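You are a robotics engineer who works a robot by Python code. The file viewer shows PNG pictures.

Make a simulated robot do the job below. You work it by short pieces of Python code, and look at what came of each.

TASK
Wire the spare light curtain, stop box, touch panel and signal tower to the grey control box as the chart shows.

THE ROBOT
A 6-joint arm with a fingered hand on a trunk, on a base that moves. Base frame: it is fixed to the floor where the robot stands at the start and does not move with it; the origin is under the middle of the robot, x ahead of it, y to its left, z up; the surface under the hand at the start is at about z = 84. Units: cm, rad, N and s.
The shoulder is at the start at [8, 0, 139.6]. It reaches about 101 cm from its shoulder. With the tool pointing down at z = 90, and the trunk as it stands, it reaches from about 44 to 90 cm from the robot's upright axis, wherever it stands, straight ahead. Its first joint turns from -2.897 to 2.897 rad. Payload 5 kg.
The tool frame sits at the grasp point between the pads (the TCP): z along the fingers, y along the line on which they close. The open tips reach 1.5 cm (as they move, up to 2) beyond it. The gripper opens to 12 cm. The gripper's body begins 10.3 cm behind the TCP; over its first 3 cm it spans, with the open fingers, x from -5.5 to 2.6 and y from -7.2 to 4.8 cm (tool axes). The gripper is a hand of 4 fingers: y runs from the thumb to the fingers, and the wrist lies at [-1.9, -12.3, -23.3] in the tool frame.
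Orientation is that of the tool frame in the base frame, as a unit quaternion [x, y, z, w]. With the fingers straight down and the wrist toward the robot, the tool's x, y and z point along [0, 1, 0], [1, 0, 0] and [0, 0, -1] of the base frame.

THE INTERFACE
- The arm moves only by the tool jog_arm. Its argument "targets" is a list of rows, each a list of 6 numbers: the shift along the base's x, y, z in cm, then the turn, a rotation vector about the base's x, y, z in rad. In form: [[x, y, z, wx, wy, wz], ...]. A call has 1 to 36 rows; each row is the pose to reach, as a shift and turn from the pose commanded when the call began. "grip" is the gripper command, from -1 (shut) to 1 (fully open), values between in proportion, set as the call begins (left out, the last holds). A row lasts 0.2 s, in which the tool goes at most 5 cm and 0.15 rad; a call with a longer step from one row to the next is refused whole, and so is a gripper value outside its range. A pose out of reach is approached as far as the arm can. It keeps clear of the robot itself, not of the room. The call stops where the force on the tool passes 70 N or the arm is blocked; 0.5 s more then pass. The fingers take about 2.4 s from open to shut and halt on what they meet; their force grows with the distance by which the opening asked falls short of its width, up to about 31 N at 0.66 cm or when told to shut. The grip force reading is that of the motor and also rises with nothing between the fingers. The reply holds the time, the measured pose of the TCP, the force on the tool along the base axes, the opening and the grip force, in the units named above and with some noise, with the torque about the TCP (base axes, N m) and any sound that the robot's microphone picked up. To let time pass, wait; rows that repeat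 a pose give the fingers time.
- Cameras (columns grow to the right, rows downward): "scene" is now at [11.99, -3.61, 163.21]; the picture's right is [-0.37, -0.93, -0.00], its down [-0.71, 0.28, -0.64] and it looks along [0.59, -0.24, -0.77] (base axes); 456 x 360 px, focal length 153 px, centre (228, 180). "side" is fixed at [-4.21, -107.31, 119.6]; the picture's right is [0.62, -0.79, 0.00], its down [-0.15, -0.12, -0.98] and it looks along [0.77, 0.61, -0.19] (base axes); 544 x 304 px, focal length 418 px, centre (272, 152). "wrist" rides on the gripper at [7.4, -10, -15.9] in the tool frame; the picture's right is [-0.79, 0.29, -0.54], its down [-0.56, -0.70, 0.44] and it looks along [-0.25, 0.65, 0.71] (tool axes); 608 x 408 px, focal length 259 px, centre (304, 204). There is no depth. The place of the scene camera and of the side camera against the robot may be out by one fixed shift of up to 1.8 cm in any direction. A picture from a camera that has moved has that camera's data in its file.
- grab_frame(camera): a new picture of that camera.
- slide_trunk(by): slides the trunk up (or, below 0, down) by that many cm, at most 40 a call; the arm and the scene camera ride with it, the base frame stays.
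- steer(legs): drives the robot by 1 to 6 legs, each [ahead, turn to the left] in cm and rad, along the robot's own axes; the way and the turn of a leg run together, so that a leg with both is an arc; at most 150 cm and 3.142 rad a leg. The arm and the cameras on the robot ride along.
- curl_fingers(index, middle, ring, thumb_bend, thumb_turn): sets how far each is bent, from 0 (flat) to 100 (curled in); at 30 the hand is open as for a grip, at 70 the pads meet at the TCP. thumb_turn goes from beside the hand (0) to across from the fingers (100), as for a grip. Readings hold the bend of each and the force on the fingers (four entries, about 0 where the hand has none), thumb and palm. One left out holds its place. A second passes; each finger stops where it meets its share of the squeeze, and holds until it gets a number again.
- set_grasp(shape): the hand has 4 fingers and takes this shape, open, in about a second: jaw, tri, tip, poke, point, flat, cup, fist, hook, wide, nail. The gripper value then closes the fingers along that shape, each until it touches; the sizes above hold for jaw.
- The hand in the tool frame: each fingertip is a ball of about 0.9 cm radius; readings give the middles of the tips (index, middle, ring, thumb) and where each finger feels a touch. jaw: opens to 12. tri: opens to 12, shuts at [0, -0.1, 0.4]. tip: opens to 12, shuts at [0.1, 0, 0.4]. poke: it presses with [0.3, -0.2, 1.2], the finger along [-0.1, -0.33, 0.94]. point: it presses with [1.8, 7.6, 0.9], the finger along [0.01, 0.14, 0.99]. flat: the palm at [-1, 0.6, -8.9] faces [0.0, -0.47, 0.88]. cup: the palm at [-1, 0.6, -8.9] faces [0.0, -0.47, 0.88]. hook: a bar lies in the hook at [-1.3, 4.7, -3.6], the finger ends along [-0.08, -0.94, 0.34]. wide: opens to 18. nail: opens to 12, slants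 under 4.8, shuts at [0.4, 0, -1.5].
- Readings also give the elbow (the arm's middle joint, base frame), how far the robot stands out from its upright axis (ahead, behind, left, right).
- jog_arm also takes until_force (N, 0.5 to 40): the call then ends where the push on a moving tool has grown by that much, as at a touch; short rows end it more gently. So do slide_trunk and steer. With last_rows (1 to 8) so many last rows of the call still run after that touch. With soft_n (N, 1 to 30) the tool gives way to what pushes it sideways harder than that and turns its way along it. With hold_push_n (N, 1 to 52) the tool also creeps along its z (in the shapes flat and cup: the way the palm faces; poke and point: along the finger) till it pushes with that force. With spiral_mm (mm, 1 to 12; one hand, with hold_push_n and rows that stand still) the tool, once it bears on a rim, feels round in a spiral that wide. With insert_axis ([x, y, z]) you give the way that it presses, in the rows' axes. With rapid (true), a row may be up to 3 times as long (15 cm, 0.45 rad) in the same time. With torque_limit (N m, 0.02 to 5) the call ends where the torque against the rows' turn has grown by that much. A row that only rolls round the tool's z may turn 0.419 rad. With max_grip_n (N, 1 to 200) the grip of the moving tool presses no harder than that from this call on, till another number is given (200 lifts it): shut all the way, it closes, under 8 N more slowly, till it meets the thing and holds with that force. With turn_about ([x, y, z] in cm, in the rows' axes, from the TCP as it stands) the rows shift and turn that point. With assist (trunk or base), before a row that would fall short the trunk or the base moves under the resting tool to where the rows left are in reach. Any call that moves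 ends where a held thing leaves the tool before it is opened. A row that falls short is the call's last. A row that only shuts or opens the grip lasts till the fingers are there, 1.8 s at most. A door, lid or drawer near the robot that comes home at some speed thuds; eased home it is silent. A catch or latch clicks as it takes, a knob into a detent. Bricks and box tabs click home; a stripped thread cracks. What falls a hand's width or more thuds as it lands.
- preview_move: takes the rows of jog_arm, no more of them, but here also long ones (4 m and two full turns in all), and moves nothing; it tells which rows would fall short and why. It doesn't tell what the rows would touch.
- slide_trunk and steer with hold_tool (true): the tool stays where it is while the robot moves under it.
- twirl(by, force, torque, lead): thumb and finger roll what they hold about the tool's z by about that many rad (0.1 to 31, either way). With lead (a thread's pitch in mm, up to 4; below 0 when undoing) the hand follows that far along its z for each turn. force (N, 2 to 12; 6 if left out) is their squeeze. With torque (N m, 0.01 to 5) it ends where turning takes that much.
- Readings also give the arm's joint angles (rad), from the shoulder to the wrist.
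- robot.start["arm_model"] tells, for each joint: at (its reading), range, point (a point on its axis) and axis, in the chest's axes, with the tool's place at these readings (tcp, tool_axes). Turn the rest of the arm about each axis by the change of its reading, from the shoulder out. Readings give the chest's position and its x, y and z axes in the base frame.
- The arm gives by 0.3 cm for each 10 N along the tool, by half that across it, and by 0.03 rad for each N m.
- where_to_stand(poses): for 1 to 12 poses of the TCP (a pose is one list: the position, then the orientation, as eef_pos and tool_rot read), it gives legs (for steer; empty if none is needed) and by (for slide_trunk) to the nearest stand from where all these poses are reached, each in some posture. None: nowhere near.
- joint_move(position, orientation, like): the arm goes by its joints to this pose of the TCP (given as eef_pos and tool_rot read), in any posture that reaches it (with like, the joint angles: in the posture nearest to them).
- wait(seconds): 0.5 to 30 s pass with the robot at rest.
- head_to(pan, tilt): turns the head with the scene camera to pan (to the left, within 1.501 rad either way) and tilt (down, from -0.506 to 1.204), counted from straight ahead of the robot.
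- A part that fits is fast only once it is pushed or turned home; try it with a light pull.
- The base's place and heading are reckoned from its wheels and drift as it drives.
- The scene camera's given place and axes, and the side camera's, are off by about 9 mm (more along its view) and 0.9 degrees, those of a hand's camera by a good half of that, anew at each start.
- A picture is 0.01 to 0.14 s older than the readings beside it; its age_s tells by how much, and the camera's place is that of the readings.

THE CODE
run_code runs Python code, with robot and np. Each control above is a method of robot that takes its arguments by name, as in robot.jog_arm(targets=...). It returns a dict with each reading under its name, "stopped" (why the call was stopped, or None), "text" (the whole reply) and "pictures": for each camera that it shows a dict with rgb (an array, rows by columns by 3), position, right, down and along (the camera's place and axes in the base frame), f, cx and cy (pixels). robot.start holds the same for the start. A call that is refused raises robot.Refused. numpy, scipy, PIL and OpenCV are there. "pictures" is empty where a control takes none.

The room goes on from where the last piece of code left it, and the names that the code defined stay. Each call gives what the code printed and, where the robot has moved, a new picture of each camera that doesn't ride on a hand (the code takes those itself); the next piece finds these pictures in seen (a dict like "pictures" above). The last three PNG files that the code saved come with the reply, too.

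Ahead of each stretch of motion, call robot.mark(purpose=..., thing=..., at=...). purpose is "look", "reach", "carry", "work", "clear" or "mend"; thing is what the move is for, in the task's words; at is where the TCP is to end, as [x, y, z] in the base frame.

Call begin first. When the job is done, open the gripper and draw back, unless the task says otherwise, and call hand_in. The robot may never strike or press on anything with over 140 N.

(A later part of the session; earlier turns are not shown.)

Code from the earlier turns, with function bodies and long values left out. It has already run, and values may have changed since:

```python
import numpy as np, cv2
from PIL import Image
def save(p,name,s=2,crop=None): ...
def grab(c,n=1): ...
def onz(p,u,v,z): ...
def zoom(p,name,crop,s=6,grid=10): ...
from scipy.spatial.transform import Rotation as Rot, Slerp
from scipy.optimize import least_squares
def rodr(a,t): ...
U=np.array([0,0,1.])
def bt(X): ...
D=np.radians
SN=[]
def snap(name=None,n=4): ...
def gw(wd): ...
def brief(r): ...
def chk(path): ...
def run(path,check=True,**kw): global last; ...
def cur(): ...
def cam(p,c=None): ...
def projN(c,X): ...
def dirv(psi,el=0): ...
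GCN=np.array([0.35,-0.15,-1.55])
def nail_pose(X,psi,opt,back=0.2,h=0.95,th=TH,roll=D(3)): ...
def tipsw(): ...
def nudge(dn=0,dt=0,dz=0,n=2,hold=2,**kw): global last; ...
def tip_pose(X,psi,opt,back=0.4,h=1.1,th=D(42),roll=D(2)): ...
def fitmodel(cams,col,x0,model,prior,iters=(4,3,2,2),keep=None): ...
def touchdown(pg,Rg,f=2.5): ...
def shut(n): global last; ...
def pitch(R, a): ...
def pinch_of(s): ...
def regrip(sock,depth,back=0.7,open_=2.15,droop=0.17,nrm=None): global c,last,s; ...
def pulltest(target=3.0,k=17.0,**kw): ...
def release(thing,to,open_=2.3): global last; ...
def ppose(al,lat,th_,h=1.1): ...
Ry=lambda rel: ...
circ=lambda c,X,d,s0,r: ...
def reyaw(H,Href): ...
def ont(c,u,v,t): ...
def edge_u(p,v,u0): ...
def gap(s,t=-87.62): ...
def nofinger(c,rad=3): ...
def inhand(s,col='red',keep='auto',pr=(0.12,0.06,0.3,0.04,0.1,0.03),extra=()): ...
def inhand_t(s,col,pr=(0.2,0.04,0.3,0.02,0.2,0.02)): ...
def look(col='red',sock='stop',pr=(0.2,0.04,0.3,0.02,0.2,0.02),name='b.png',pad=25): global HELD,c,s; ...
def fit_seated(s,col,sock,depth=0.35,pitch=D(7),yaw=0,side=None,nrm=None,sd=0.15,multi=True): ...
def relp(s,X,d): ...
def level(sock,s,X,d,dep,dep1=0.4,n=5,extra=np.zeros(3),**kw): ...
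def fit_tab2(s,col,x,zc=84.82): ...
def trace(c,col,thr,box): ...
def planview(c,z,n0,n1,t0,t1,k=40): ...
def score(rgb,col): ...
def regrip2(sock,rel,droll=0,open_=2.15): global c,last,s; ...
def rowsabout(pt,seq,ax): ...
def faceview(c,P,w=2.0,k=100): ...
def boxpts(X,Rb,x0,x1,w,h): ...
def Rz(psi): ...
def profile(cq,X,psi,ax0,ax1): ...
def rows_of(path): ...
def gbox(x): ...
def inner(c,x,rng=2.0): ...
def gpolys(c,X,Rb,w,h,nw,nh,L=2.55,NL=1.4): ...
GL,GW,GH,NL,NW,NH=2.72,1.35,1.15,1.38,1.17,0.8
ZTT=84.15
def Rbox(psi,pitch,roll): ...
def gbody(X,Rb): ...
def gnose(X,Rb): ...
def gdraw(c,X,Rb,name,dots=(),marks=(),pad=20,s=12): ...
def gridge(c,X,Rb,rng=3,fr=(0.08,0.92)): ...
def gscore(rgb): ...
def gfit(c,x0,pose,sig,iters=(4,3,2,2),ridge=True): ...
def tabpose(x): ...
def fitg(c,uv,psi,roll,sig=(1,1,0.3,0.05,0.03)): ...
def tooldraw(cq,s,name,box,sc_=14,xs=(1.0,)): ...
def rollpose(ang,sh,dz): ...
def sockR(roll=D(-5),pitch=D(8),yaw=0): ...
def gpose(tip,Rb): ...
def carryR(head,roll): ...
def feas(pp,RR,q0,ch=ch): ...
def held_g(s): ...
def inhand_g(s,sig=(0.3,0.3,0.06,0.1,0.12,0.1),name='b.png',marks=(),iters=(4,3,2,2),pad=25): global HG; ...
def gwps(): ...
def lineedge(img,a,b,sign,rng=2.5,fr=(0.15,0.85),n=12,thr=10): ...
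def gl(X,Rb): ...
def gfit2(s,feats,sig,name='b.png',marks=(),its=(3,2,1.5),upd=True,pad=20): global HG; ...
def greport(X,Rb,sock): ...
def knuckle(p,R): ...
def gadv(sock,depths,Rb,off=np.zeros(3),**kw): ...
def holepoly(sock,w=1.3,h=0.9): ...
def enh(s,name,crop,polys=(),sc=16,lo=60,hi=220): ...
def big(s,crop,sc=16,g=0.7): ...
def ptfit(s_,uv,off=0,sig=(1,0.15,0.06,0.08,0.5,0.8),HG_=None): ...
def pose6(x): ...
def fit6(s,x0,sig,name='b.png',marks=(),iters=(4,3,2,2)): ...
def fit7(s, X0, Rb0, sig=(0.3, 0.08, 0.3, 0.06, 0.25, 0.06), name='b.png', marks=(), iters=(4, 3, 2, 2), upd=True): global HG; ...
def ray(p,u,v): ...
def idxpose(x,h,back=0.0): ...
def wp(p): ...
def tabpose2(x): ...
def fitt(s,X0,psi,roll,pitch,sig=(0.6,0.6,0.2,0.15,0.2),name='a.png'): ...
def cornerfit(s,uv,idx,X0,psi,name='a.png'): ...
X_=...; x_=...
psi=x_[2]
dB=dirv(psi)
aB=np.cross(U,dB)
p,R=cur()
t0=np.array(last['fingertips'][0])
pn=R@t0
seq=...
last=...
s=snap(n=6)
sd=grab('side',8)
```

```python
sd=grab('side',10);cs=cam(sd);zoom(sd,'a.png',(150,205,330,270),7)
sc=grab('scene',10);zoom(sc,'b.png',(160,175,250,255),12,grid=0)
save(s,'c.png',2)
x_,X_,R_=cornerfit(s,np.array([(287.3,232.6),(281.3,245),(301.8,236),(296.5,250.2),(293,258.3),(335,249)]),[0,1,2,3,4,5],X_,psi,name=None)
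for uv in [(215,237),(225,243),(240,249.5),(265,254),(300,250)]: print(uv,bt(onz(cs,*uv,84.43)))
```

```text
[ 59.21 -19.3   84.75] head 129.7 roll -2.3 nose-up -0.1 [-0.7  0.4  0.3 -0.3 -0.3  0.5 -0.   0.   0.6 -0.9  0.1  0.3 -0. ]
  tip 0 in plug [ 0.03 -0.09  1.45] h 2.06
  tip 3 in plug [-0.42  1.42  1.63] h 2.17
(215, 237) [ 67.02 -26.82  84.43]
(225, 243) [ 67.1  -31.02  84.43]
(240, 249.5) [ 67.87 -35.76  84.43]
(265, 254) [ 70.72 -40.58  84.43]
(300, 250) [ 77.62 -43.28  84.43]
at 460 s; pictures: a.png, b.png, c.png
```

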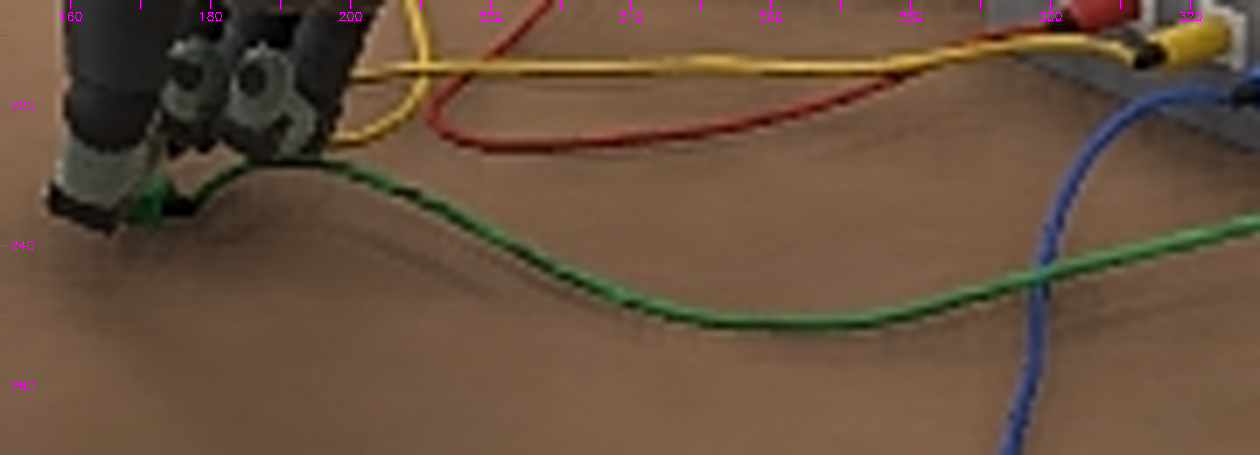

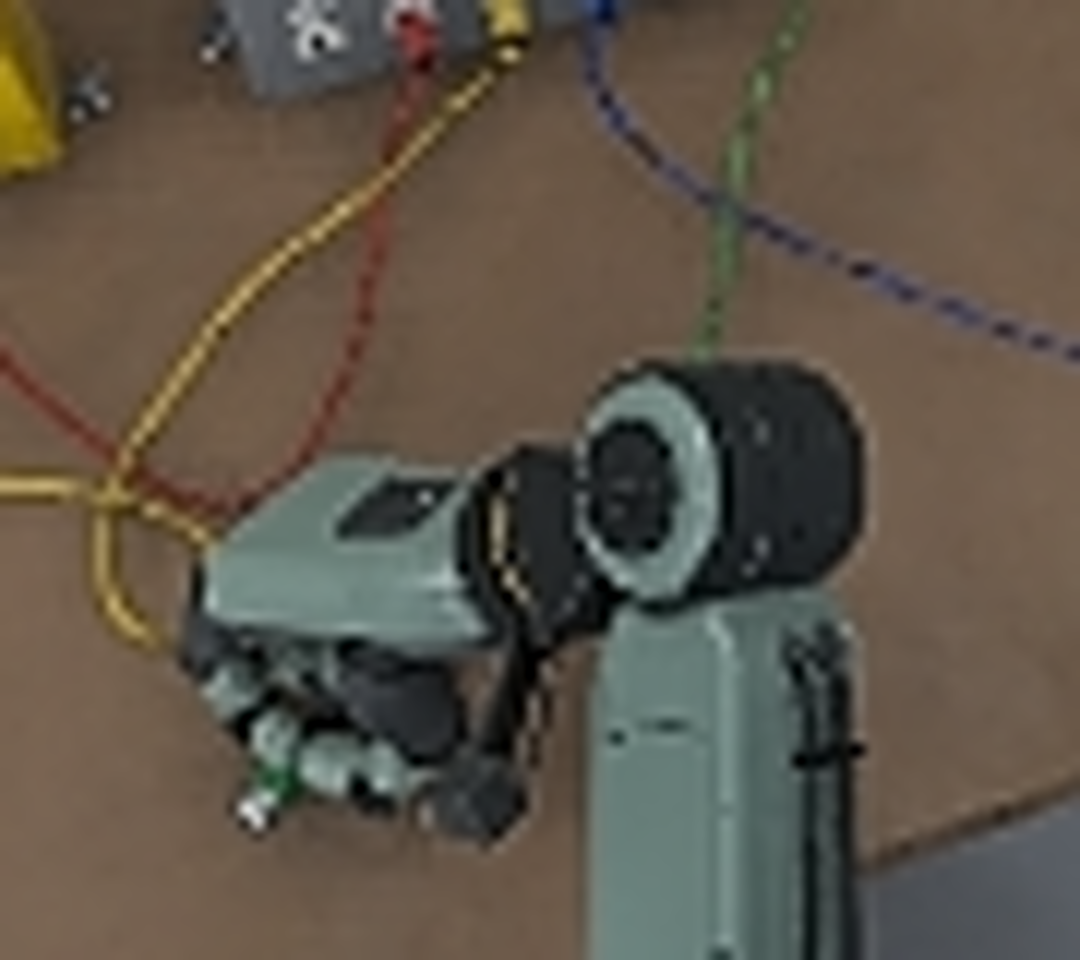

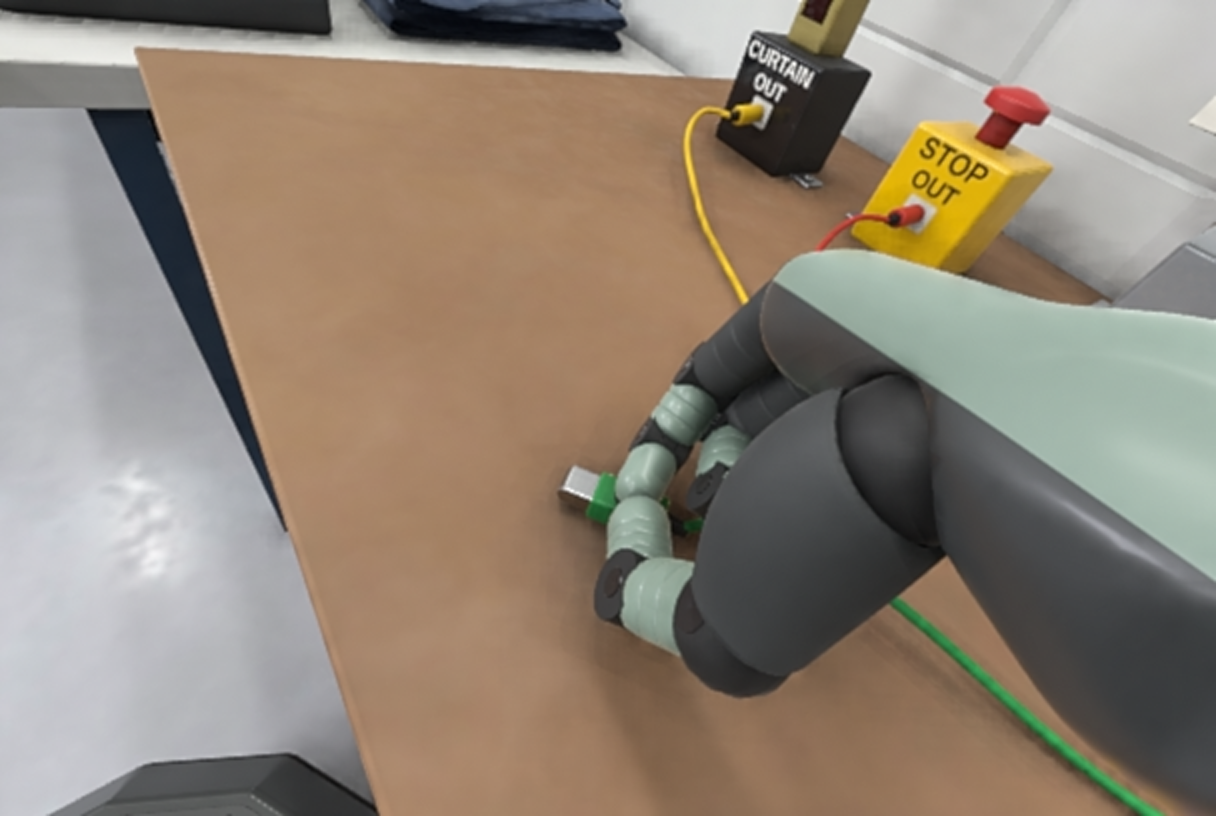

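```python
psi=x_[2];dB=dirv(psi);p,R=cur()
Cc=X_-4.5*dB;ta=Cc-p;ta[2]=0
n=13;u=np.arange(1,n+1)/n;u=u-0.35*np.sin(2*np.pi*u)/(2*np.pi)
rows=[[0,0,0.03,0,0,float(-D(52)*f)] for f in u]
Re=rodr(U,D(-52))@R;pe=p+ta-rodr(U,D(-52))@ta
print(chk([(p+ta-rodr(U,-D(52)*f)@ta,rodr(U,-D(52)*f)@R) for f in u]))
robot.mark(purpose="mend",thing="green lead, second plug (swing it round so that it stays flat)",at=list(map(float,pe)))
last=robot.jog_arm(targets=rows,turn_about=[float(a) for a in ta],until_force=4);brief(last);print(tipsw())
s=snap(n=6);c=cam(s)
Image.fromarray(big(s,(268,226,348,280),14)).save('b.png')
sd=grab('side',8);zoom(sd,'a.png',(150,205,290,265),9)
```

```text
would fall short: row 8, 9, 10, 11, 12, 13 (row 8: the arm would meet the robot's body; short by 0.4 cm and 0.087 rad; the last pose is in reach with the trunk moved by -5.0 cm; with assist the robot looks for a place from which the rows are in reach)
t 461.6 stopped None tcp(tab) [ 60.83 -18.38  84.52] F(tab) [ 0.15 -0.17 -0.1 ] M [-0.02, -0.01, 0.0] w 0.01 gf 1.5 ff [0.0, 0.0, 0.0, 0.0, 0.0, 0.0]
    fingertips: [[0.62, 0.62, -1.45], [-1.1, -0.39, -6.0], [-3.3, -0.78, -6.88], [0.26, -0.89, -1.78]]
    out of reach, approached as far as the arm can: row 8 (row 8: the arm would meet the robot's body; short by 0.3 cm and 0.087 rad)
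    joints allow a turn about the tool's z of: [0.0, -1.222]
[array([ 61.32, -18.32,  86.35]), array([ 59.91, -19.03,  86.46])]
at 462 s; pictures: scene, side, b.png, a.png
```

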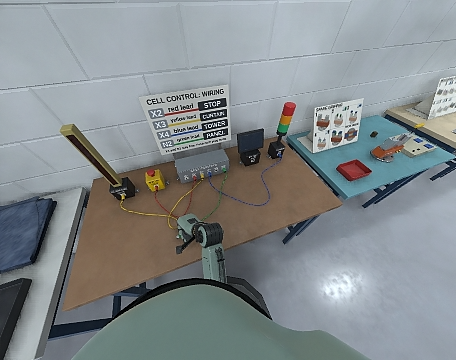

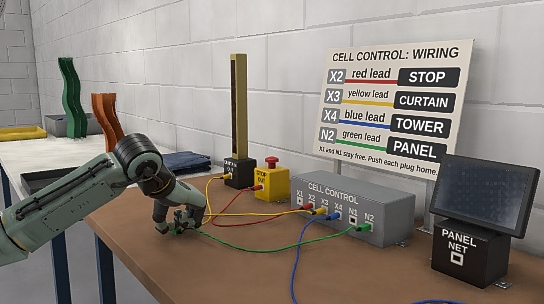

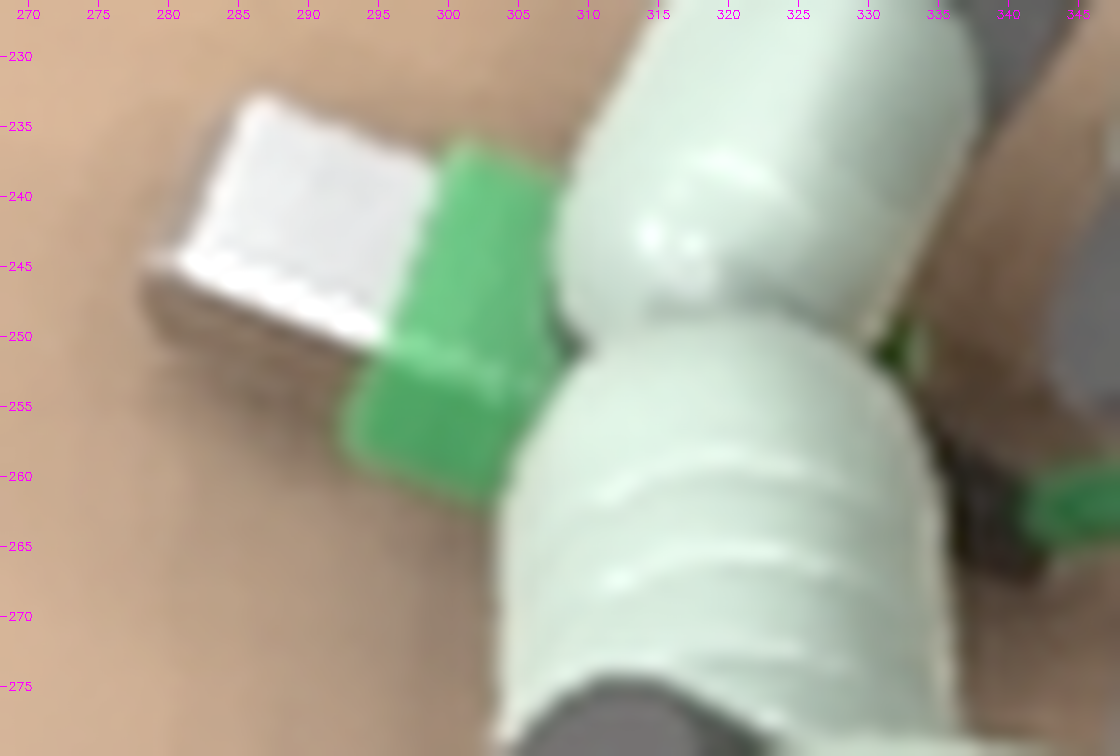

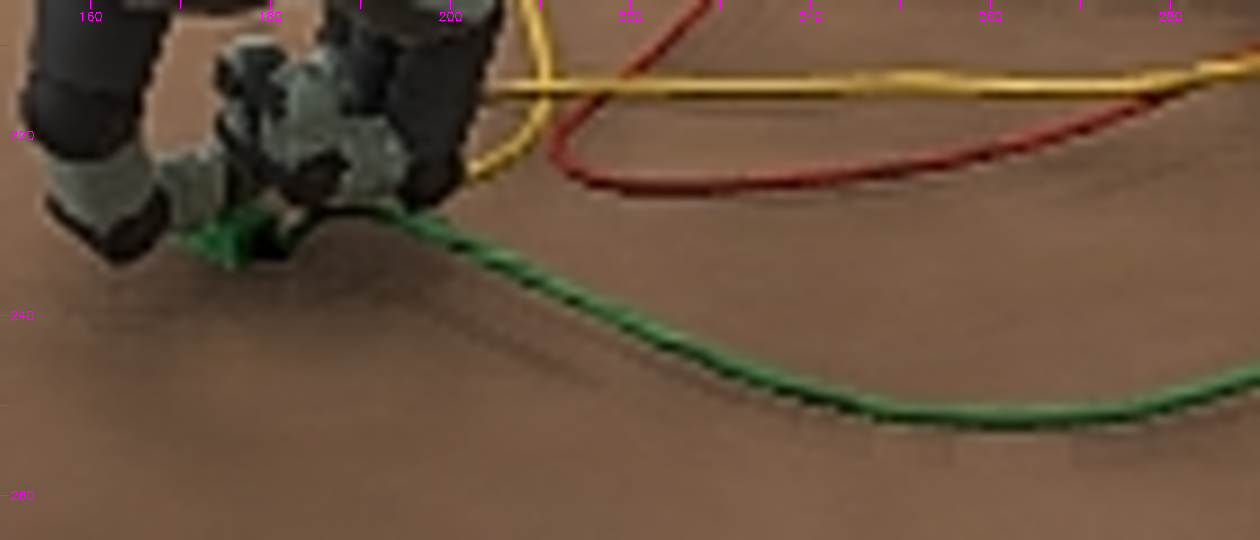

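```python
x_,X_,R_=cornerfit(s,np.array([(286.3,232.5),(280.5,245),(301,235.7),(295.6,250.3),(292.2,258.6),(333.6,248.7)]),[0,1,2,3,4,5],onz(c,315,253,84.8),D(101-15.1),name='a.png')
print(bt(s['tcp']),last['eef_pos'],last['joint angles'],last['elbow'])
q=SN[-2];print(bt(q['tcp']))
psi=x_[2];dB=dirv(psi);aB=np.cross(U,dB);p,R=cur()
for rad,ang,sh in ((4.5,20,0),(7,20,0),(10,20,0),(10,15,0),(7,12,0)):
    Cc=X_-rad*dB;ta=Cc-p;ta[2]=0
    print(rad,ang,chk([(p+ta-rodr(U,-D(ang)*f)@ta,rodr(U,-D(ang)*f)@R) for f in (0.25,0.5,0.75,1)])[:130])
for dh in (0,-5):
    pg,Rg=nail_pose(X_,psi+D(dh),'A',back=0.2,h=1.1,th=D(22),roll=D(2));print(dh,chk([(pg+0.6*U,Rg),(pg-0.3*U,Rg)])[:200])
```

```text
[ 61.34 -18.28  84.77] head 101.5 roll -2.5 nose-up 0.8 [-0.7  0.5  0.4 -0.2 -0.5  0.8  0.2 -0.1  0.4 -1.3  0.2  0.4  0.1]
  tip 0 in plug [-0.01 -0.04  1.57] h 2.20
  tip 3 in plug [-0.42  1.48  1.76] h 2.31
[ 60.79 -18.48  84.74] [53.94, -33.59, 84.52] [0.234, -0.288, 0.0, 2.354, 0.522, -1.484, -0.148] [11.82, -28.4, 92.46]
[ 58.82 -19.65  84.61]
4.5 20 would fall short: row 1, 2, 3, 4 (row 1: the arm would meet the robot's body; short by 0.4 cm and 0.087 rad; the last pose is in r
7 20 would fall short: row 1, 2, 3, 4 (row 1: the arm would meet the robot's body; short by 0.6 cm and 0.087 rad; the last pose is in r
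10 20 would fall short: row 1, 2, 3, 4 (row 1: the arm would meet the robot's body; short by 0.9 cm and 0.087 rad; another posture of th
10 15 would fall short: row 1, 2, 3, 4 (row 1: the arm would meet the robot's body; short by 0.7 cm and 0.07 rad; the last pose is in re
7 12 would fall short: row 1, 2, 3, 4 (row 1: the arm would meet the robot's body; short by 0.4 cm and 0.052 rad; the last pose is in r
0 every row is in reach
-5 would fall short: row 1, 2 (row 1: the arm would meet the robot's body; short by 0.8 cm and 0.052 rad; the last pose is in reach with the trunk moved by -5.0 cm; with assist the robot looks for a plac
at 462 s; pictures: scene, side, a.png
```

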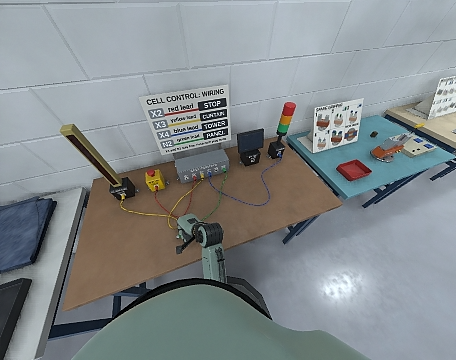

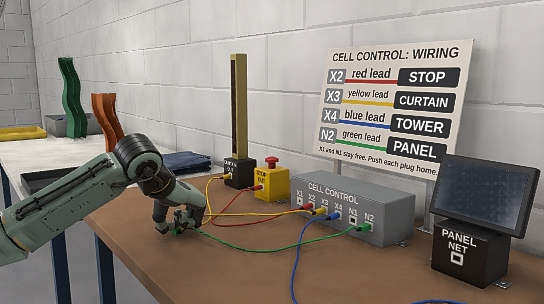

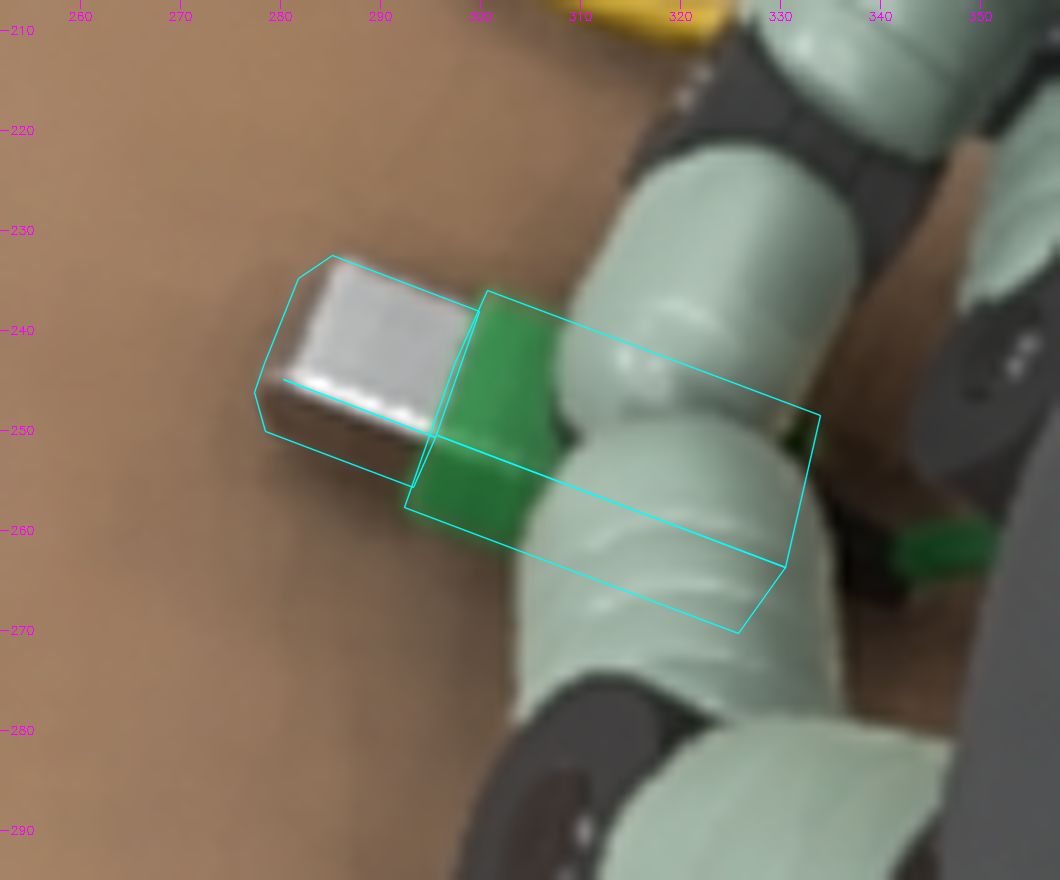

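```python
nudge(dz=0.3,n=2,hold=1);print(tipsw())
s=snap(n=6);c=cam(s)
Image.fromarray(big(s,(268,226,348,280),14)).save('b.png')
sd=grab('side',8);zoom(sd,'a.png',(150,212,220,250),16)
```

```text
t 462.3 stopped None tcp(tab) [ 60.82 -18.47  84.8 ] F(tab) [ 0.72 -1.15  0.8 ] M [-0.01, 0.01, -0.01] w 0.01 gf 2.1 ff [0.0, 0.0, 0.0, 0.0, 0.0, 0.1]
    fingertips: [[0.62, 0.62, -1.45], [-1.1, -0.39, -6.0], [-3.3, -0.78, -6.88], [0.26, -0.89, -1.78]]
    joints allow a turn about the tool's z of: [0.0, -1.222]
[array([ 61.3 , -18.25,  86.58]), array([ 59.89, -18.97,  86.68])]
at 462 s; pictures: scene, side, b.png, a.png
```

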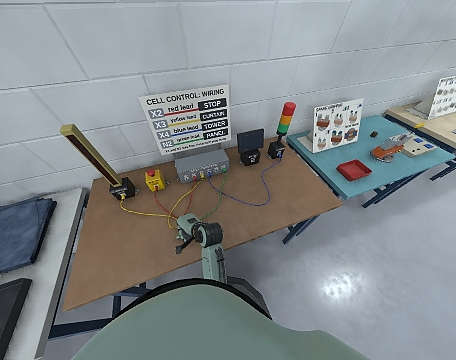

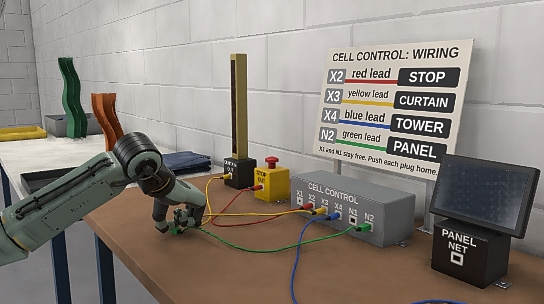

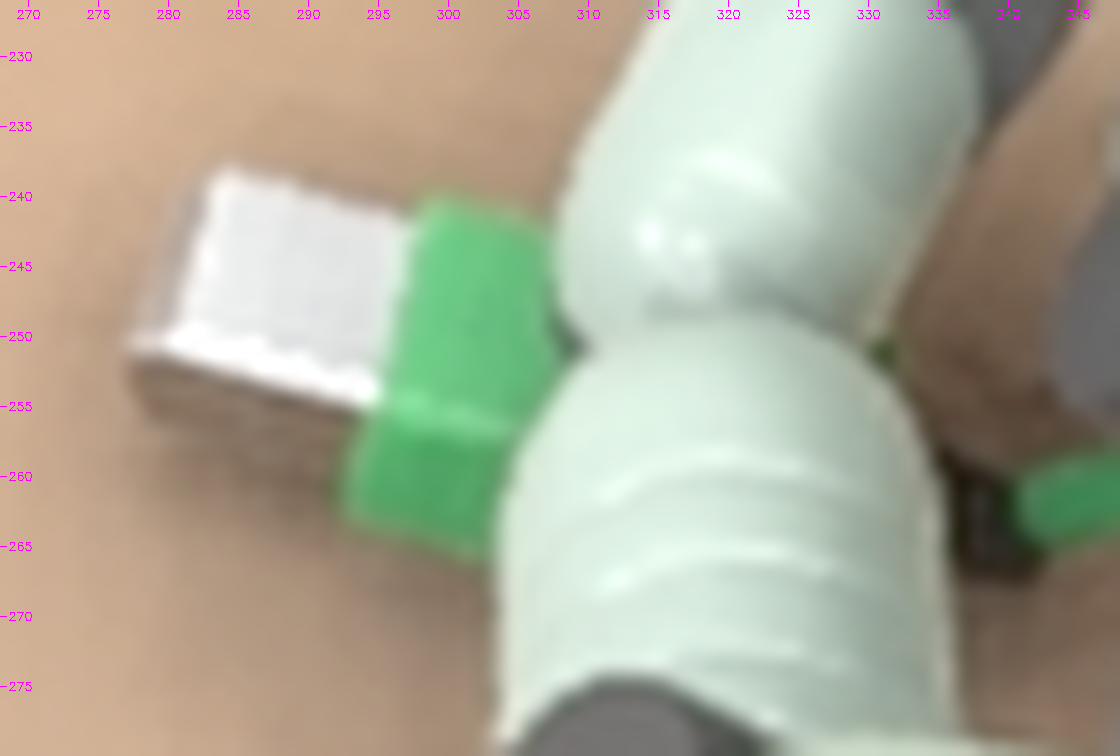

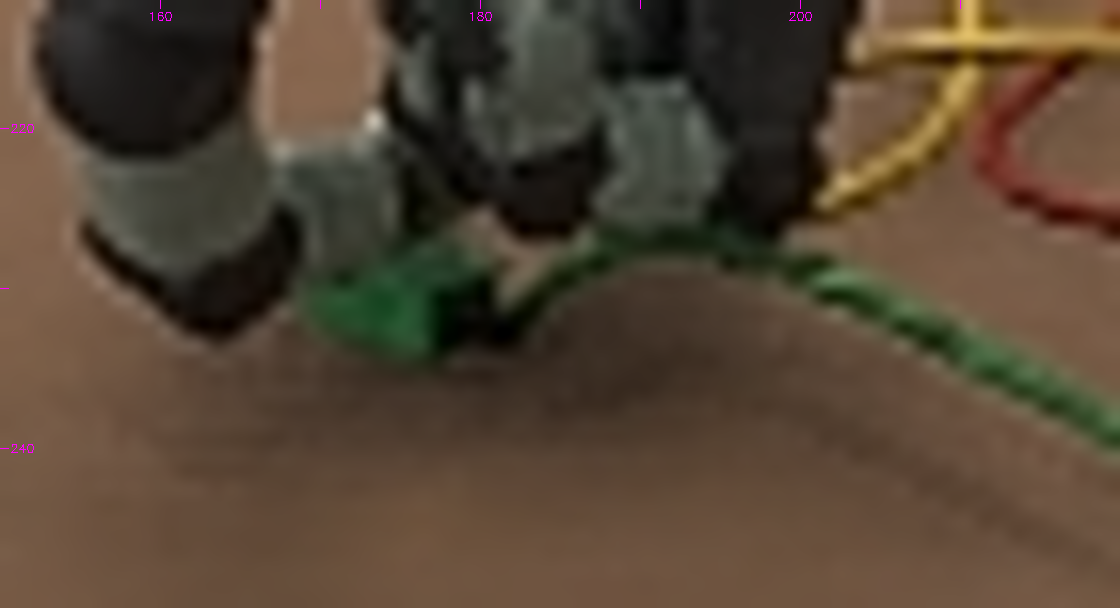

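```python
x_,X_,R_=cornerfit(s,np.array([(283.6,238),(280.2,250.8),(298.6,239.8),(295.4,254.6),(292.3,263),(332.5,249)]),[0,1,2,3,4,5],X_,D(110-15.1),name=None)
psi=x_[2]
pg,Rg=nail_pose(X_,psi,'A',back=0.2,h=1.1,th=D(22),roll=D(2));p,R=cur();sl=Slerp([0,1],Rot.from_matrix([R,Rg]))
pc0=p+R@GCN;pc1=pg+Rg@GCN;pc1[2]=pc0[2];print(bt(pc0),bt(pc1))
path=[]
for f in (0.3,0.65,0.9,1,1): Rk=sl(f).as_matrix();path.append((pc0+(pc1-pc0)*f-Rk@GCN,Rk))
t1=chk(path+[(pg-0.3*U,Rg)]);print(t1)
if 'every' in t1:
    robot.mark(purpose="reach",thing="green lead, second plug",at=list(map(float,pg)))
    run(path,grip=gw(1.9),max_grip_n=8);print(tipsw())
    s=snap(n=4);c=cam(s)
    x_,X_,R_=fitt(s,X_,psi,D(0),D(0),sig=(0.5,0.5,0.15,0.2,0.05),name='a.png')
```

```text
[ 61.29 -18.27  84.75] head 107.7 roll -0.7 nose-up -0.8 [-0.3  0.5 -0.  -0.1 -0.1  0.6  0.2 -0.1  0.4 -1.1 -0.1  0.3 -0.1]
  tip 0 in plug [-0.02 -0.04  1.82] h 2.43
  tip 3 in plug [-0.27  1.52  1.95] h 2.53
[ 60.6  -18.67  86.54] [ 61.35 -18.46  86.54]
every row is in reach
t 463.4 stopped None tcp(tab) [ 61.48 -18.09  84.84] F(tab) [-0.04 -0.22  0.  ] M [-0.03, 0.01, -0.01] w 1.79 gf 0.1 ff [0.0, 0.0, 0.0, 0.0, 0.1, 0.0]
    fingertips: [[0.44, 1.9, -1.53], [-1.07, -0.47, -5.57], [-3.32, -0.9, -6.47], [0.2, -2.0, -1.56]]
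    joints allow a turn about the tool's z of: [1.222, -1.047]
[array([ 63.4 , -17.81,  86.64]), array([ 59.75, -19.22,  86.45])]
[ 61.27 -18.18  84.74] head 103.4 roll 0.8 nose-up 0.1 0.23 11
  tip 0 in plug [-0.13 -2.13  1.93] h 2.49
  tip 3 in plug [-0.65  1.74  1.69] h 2.30
at 463 s; pictures: scene, side, a.png
```

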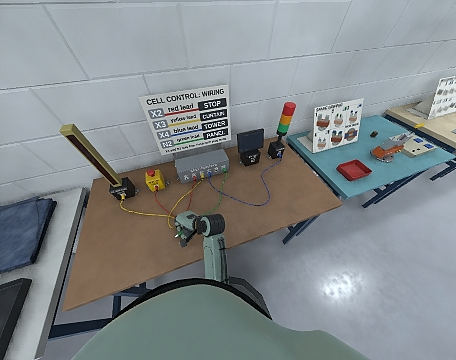

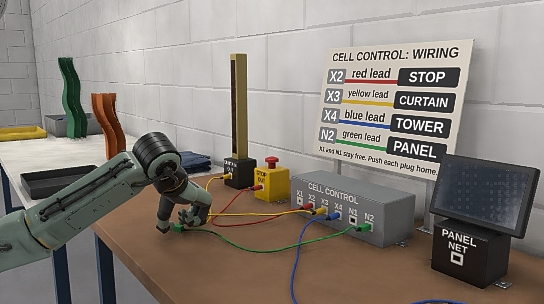

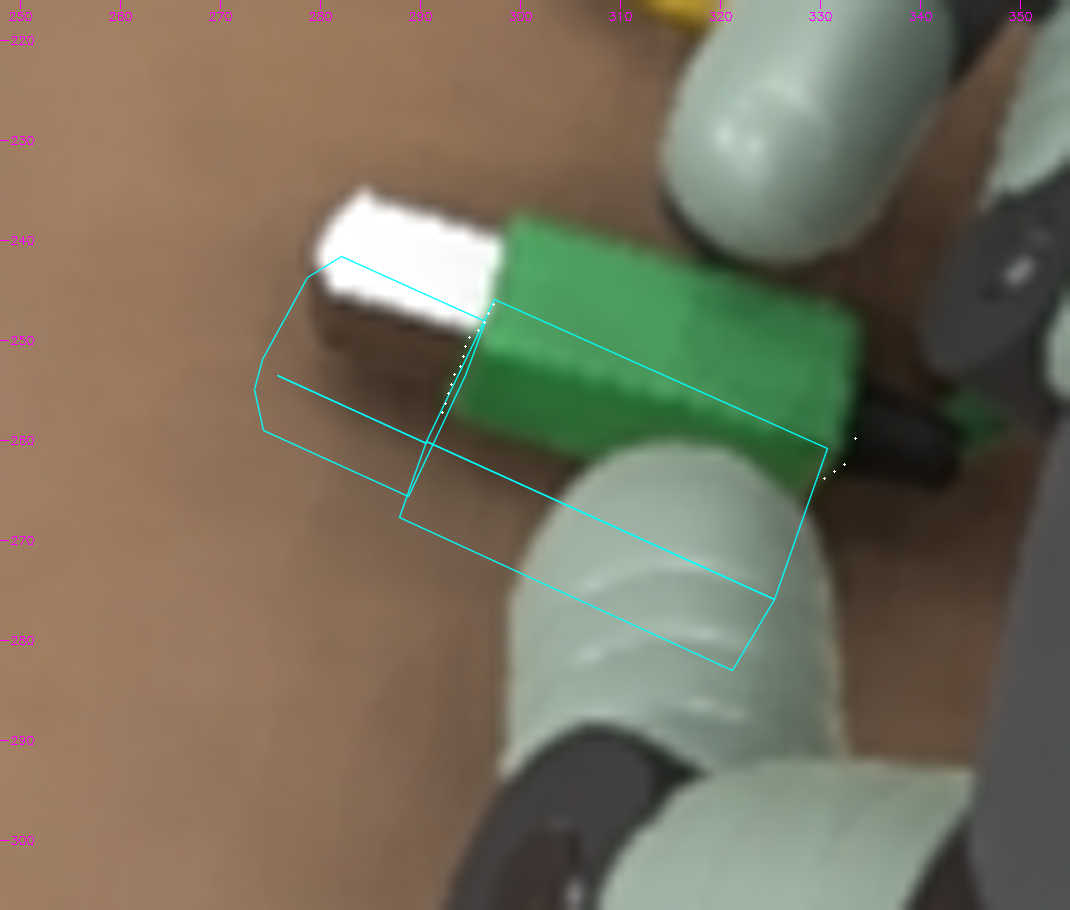

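```python
s=snap(n=8);c=cam(s)
x_,X_,R_=fitt(s,onz(c,314,252,84.9),D(112-15.1),D(82),D(0),sig=(0.8,0.8,0.2,0.3,0.03),name='a.png')
sd=grab('side',8);gdraw(cam(sd),X_,R_,'b.png',pad=30,s=16)
XB=X_.copy();psi=x_[2];dB=dirv(psi);aB=np.cross(U,dB)
for th in (8,12):
  for dh in (0,-10,-20,15):
    o=[]
    for lat in (0,3.5):
        pg,Rg=nail_pose(XB+lat*aB,psi+D(dh),'A',back=0.6,h=1.1,th=D(th),roll=D(1));o.append(chk([(pg+1.2*U,Rg),(pg-0.2*U,Rg)])[:150])
    print(th,dh,o)
```

```text
[ 62.26 -17.98  84.93] head 114.8 roll 82.7 nose-up 1.7 0.40 58
  tip 0 in plug [-0.28  1.56  1.31] h 2.49
  tip 3 in plug [-0.03  1.86 -2.58] h 2.30
8 0 ['every row is in reach', 'every row is in reach']
8 -10 ['every row is in reach', "would fall short: row 2 (row 2: the arm would meet the robot's body; short by 1.5 cm and 0.017 rad; the last pose is in reach with the trunk moved by "]
8 -20 ['every row is in reach', "would fall short: row 1, 2 (row 1: the arm would meet the robot's body; short by 1.2 cm and 0.14 rad; the last pose is in reach with the trunk moved b"]
8 15 ['every row is in reach', 'every row is in reach']
12 0 ['every row is in reach', 'every row is in reach']
12 -10 ['every row is in reach', "would fall short: row 2 (row 2: the arm would meet the robot's body; short by 1.4 cm and 0.0 rad; the last pose is in reach with the trunk moved by -5"]
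12 -20 ['every row is in reach', "would fall short: row 1, 2 (row 1: the arm would meet the robot's body; short by 1.1 cm and 0.122 rad; the last pose is in reach with the trunk moved "]
12 15 ['every row is in reach', 'every row is in reach']
at 463 s; pictures: scene, side, a.png, b.png
```

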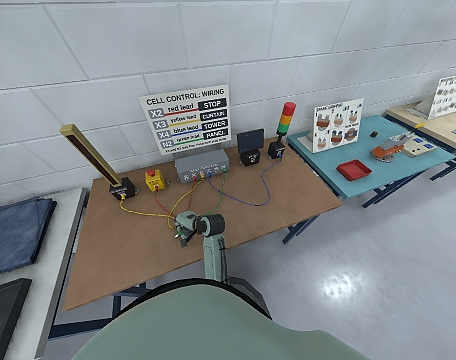

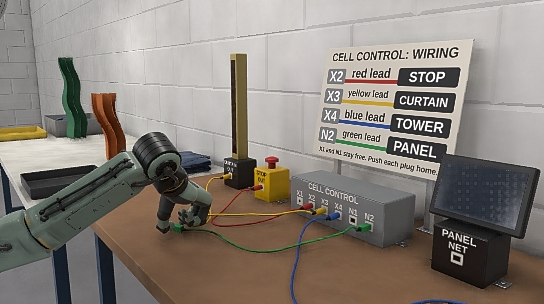

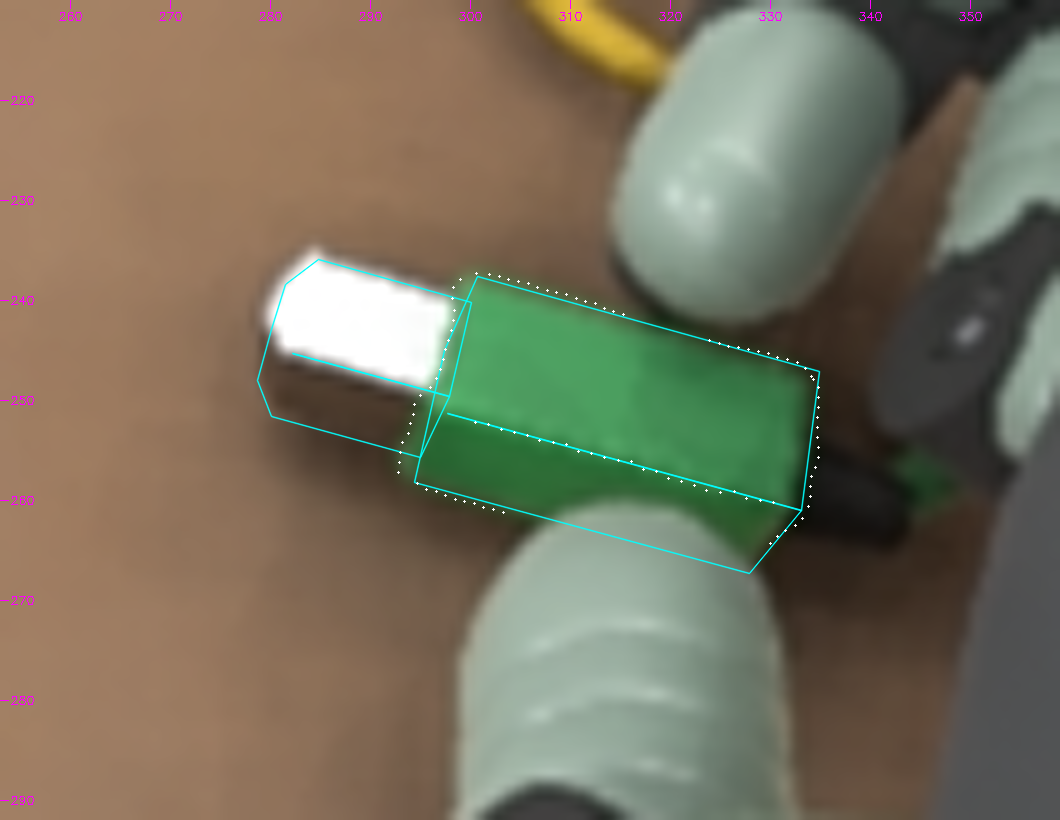

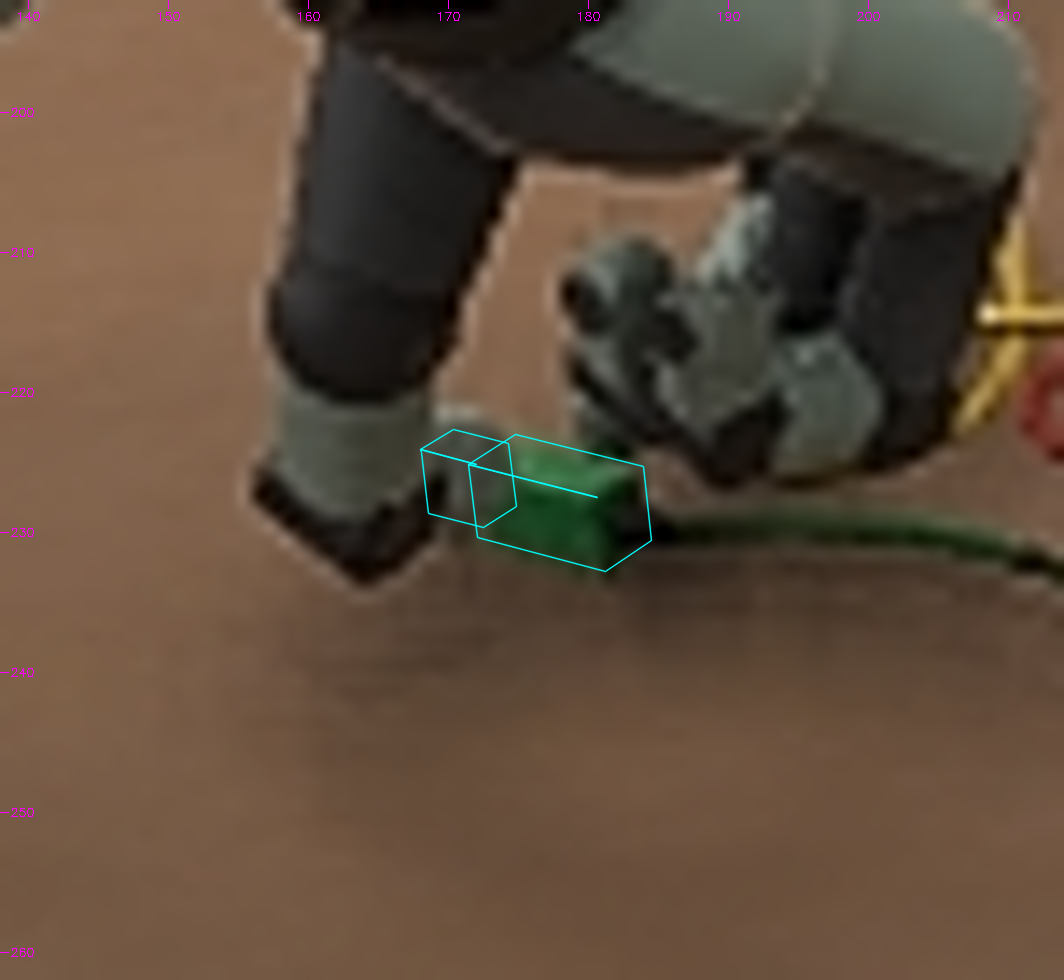

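```python
robot.mark(purpose="mend",thing="green lead, second plug (tip it flat again, fingers clear of the lead)",at=list(map(float,cur()[0]+2.5*aB)))
last=robot.slide_trunk(by=-6,hold_tool=True);brief(last);print(tipsw(),last['elbow'])
s=snap(n=4);c=cam(s)
x_,X_,R_=fitt(s,X_,x_[2],x_[3],D(0),sig=(0.5,0.5,0.15,0.2,0.03),name='a.png')
XB=X_.copy();psi=x_[2];dB=dirv(psi);aB=np.cross(U,dB)
for dh in (0,-10,-20):
    o=[]
    for lat in (0,3.5):
        pg,Rg=nail_pose(XB+lat*aB,psi+D(dh),'A',back=0.6,h=1.1,th=D(10),roll=D(1));o.append(chk([(pg+1.2*U,Rg),(pg-0.2*U,Rg)])[:110])
    print(dh,o)
```

```text
t 464.9 stopped None tcp(tab) [ 61.59 -17.99  84.91] F(tab) [ 1.07 -0.13 -0.9 ] M [0.02, 0.0, 0.01] w 1.79 gf 0.0 ff [0.0, 0.1, 0.0, 0.1, 0.0, 0.0]
    fingertips: [[0.44, 1.9, -1.53], [-1.07, -0.47, -5.57], [-3.32, -0.9, -6.47], [0.2, -2.0, -1.56]]
[array([ 63.39, -17.85,  86.76]), array([ 59.75, -19.25,  86.57])] [17.37, -31.28, 85.58]
[ 62.36 -18.05  84.88] head 114.9 roll 88.7 nose-up 1.9 0.35 65
  tip 0 in plug [-0.19  1.86  1.07] h 2.61
  tip 3 in plug [ 0.06  1.75 -2.83] h 2.42
0 ['every row is in reach', 'every row is in reach']
-10 ['every row is in reach', 'every row is in reach']
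-20 ['every row is in reach', 'would fall short: row 1 (row 1: joint 3 at its end (1 is at the shoulder); short by 0.5 cm and 0.052 rad; anot']
at 465 s; pictures: scene, side, a.png
```

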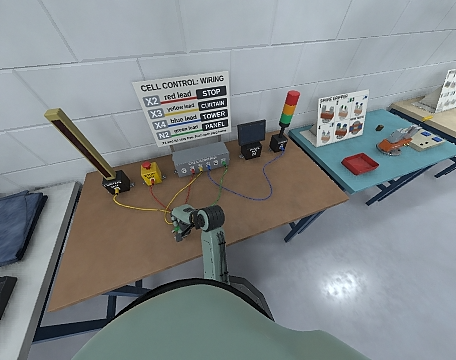

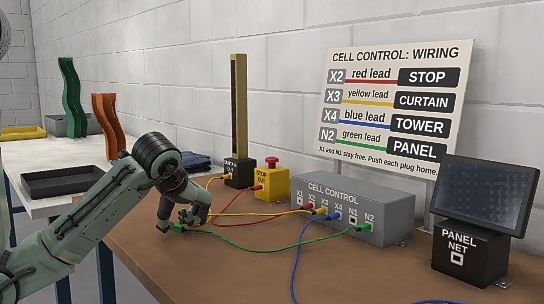

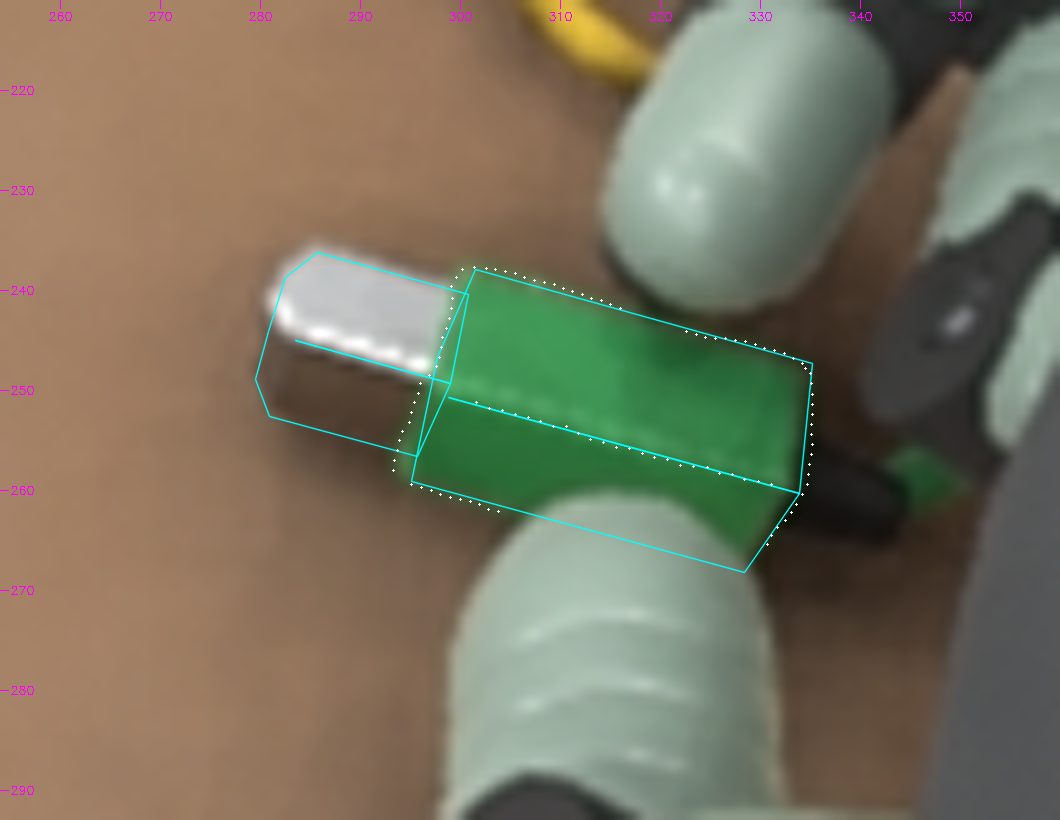

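```python
ti=np.array([0.45,1.66,-1.52]);t0=np.array(last['fingertips'][0])
Rg=nail_pose(XB,psi-D(5),'A',th=D(10),roll=D(1))[1]
PV=np.r_[XB[:2],ZTT]+GH/2*aB
p,R=cur();sl=Slerp([0,1],Rot.from_matrix([R,Rg]))
seq=[(-1.9,2.62),(-2.2,2.55),(-2.35,2.35),(-2.3,2.15),(-2.1,2.05),(-1.85,2.05),(-1.6,2.11),(-1.33,2.18),(-1.05,2.24),(-0.77,2.27),(-0.5,2.27),(-0.22,2.26),(0.03,2.24),(0.25,2.22)]
path=[]
for i,(x1,h) in enumerate(seq):
    f=min(1,(i+1)/4);Rk=sl(f).as_matrix();tk=t0+(ti-t0)*min(1,(i+1)/2);path.append((PV+x1*aB+h*U-(0.2+0.4*f)*dB-Rk@tk,Rk))
t1=chk(path);print(t1)
if 'every' in t1:
    run(path,until_force=4,grip=gw(1.45));print(tipsw())
    s=snap(n=6);c=cam(s);zoom(s,'a.png',(265,205,355,285),11)
    sd=grab('side',8);zoom(sd,'b.png',(145,208,225,252),14)
```

```text
every row is in reach
t 468.2 stopped None tcp(tab) [ 60.35 -19.53  84.64] F(tab) [ 0.86 -0.49  0.4 ] M [0.01, 0.0, 0.01] w 1.46 gf 0.2 ff [0.4, 0.0, 0.0, 0.0, 0.1, 0.0]
    fingertips: [[0.36, 1.67, -1.48], [-1.12, -0.45, -5.61], [-3.32, -0.83, -6.5], [0.27, -1.68, -1.54]]
    touch: [[-0.07, 0.98, -0.71], -, -, -]
    joints allow a turn about the tool's z of: [0.873, -0.698]
[array([ 61.93, -18.97,  86.28]), array([ 58.81, -20.19,  86.26])]
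at 468 s; pictures: scene, side, a.png, b.png
```

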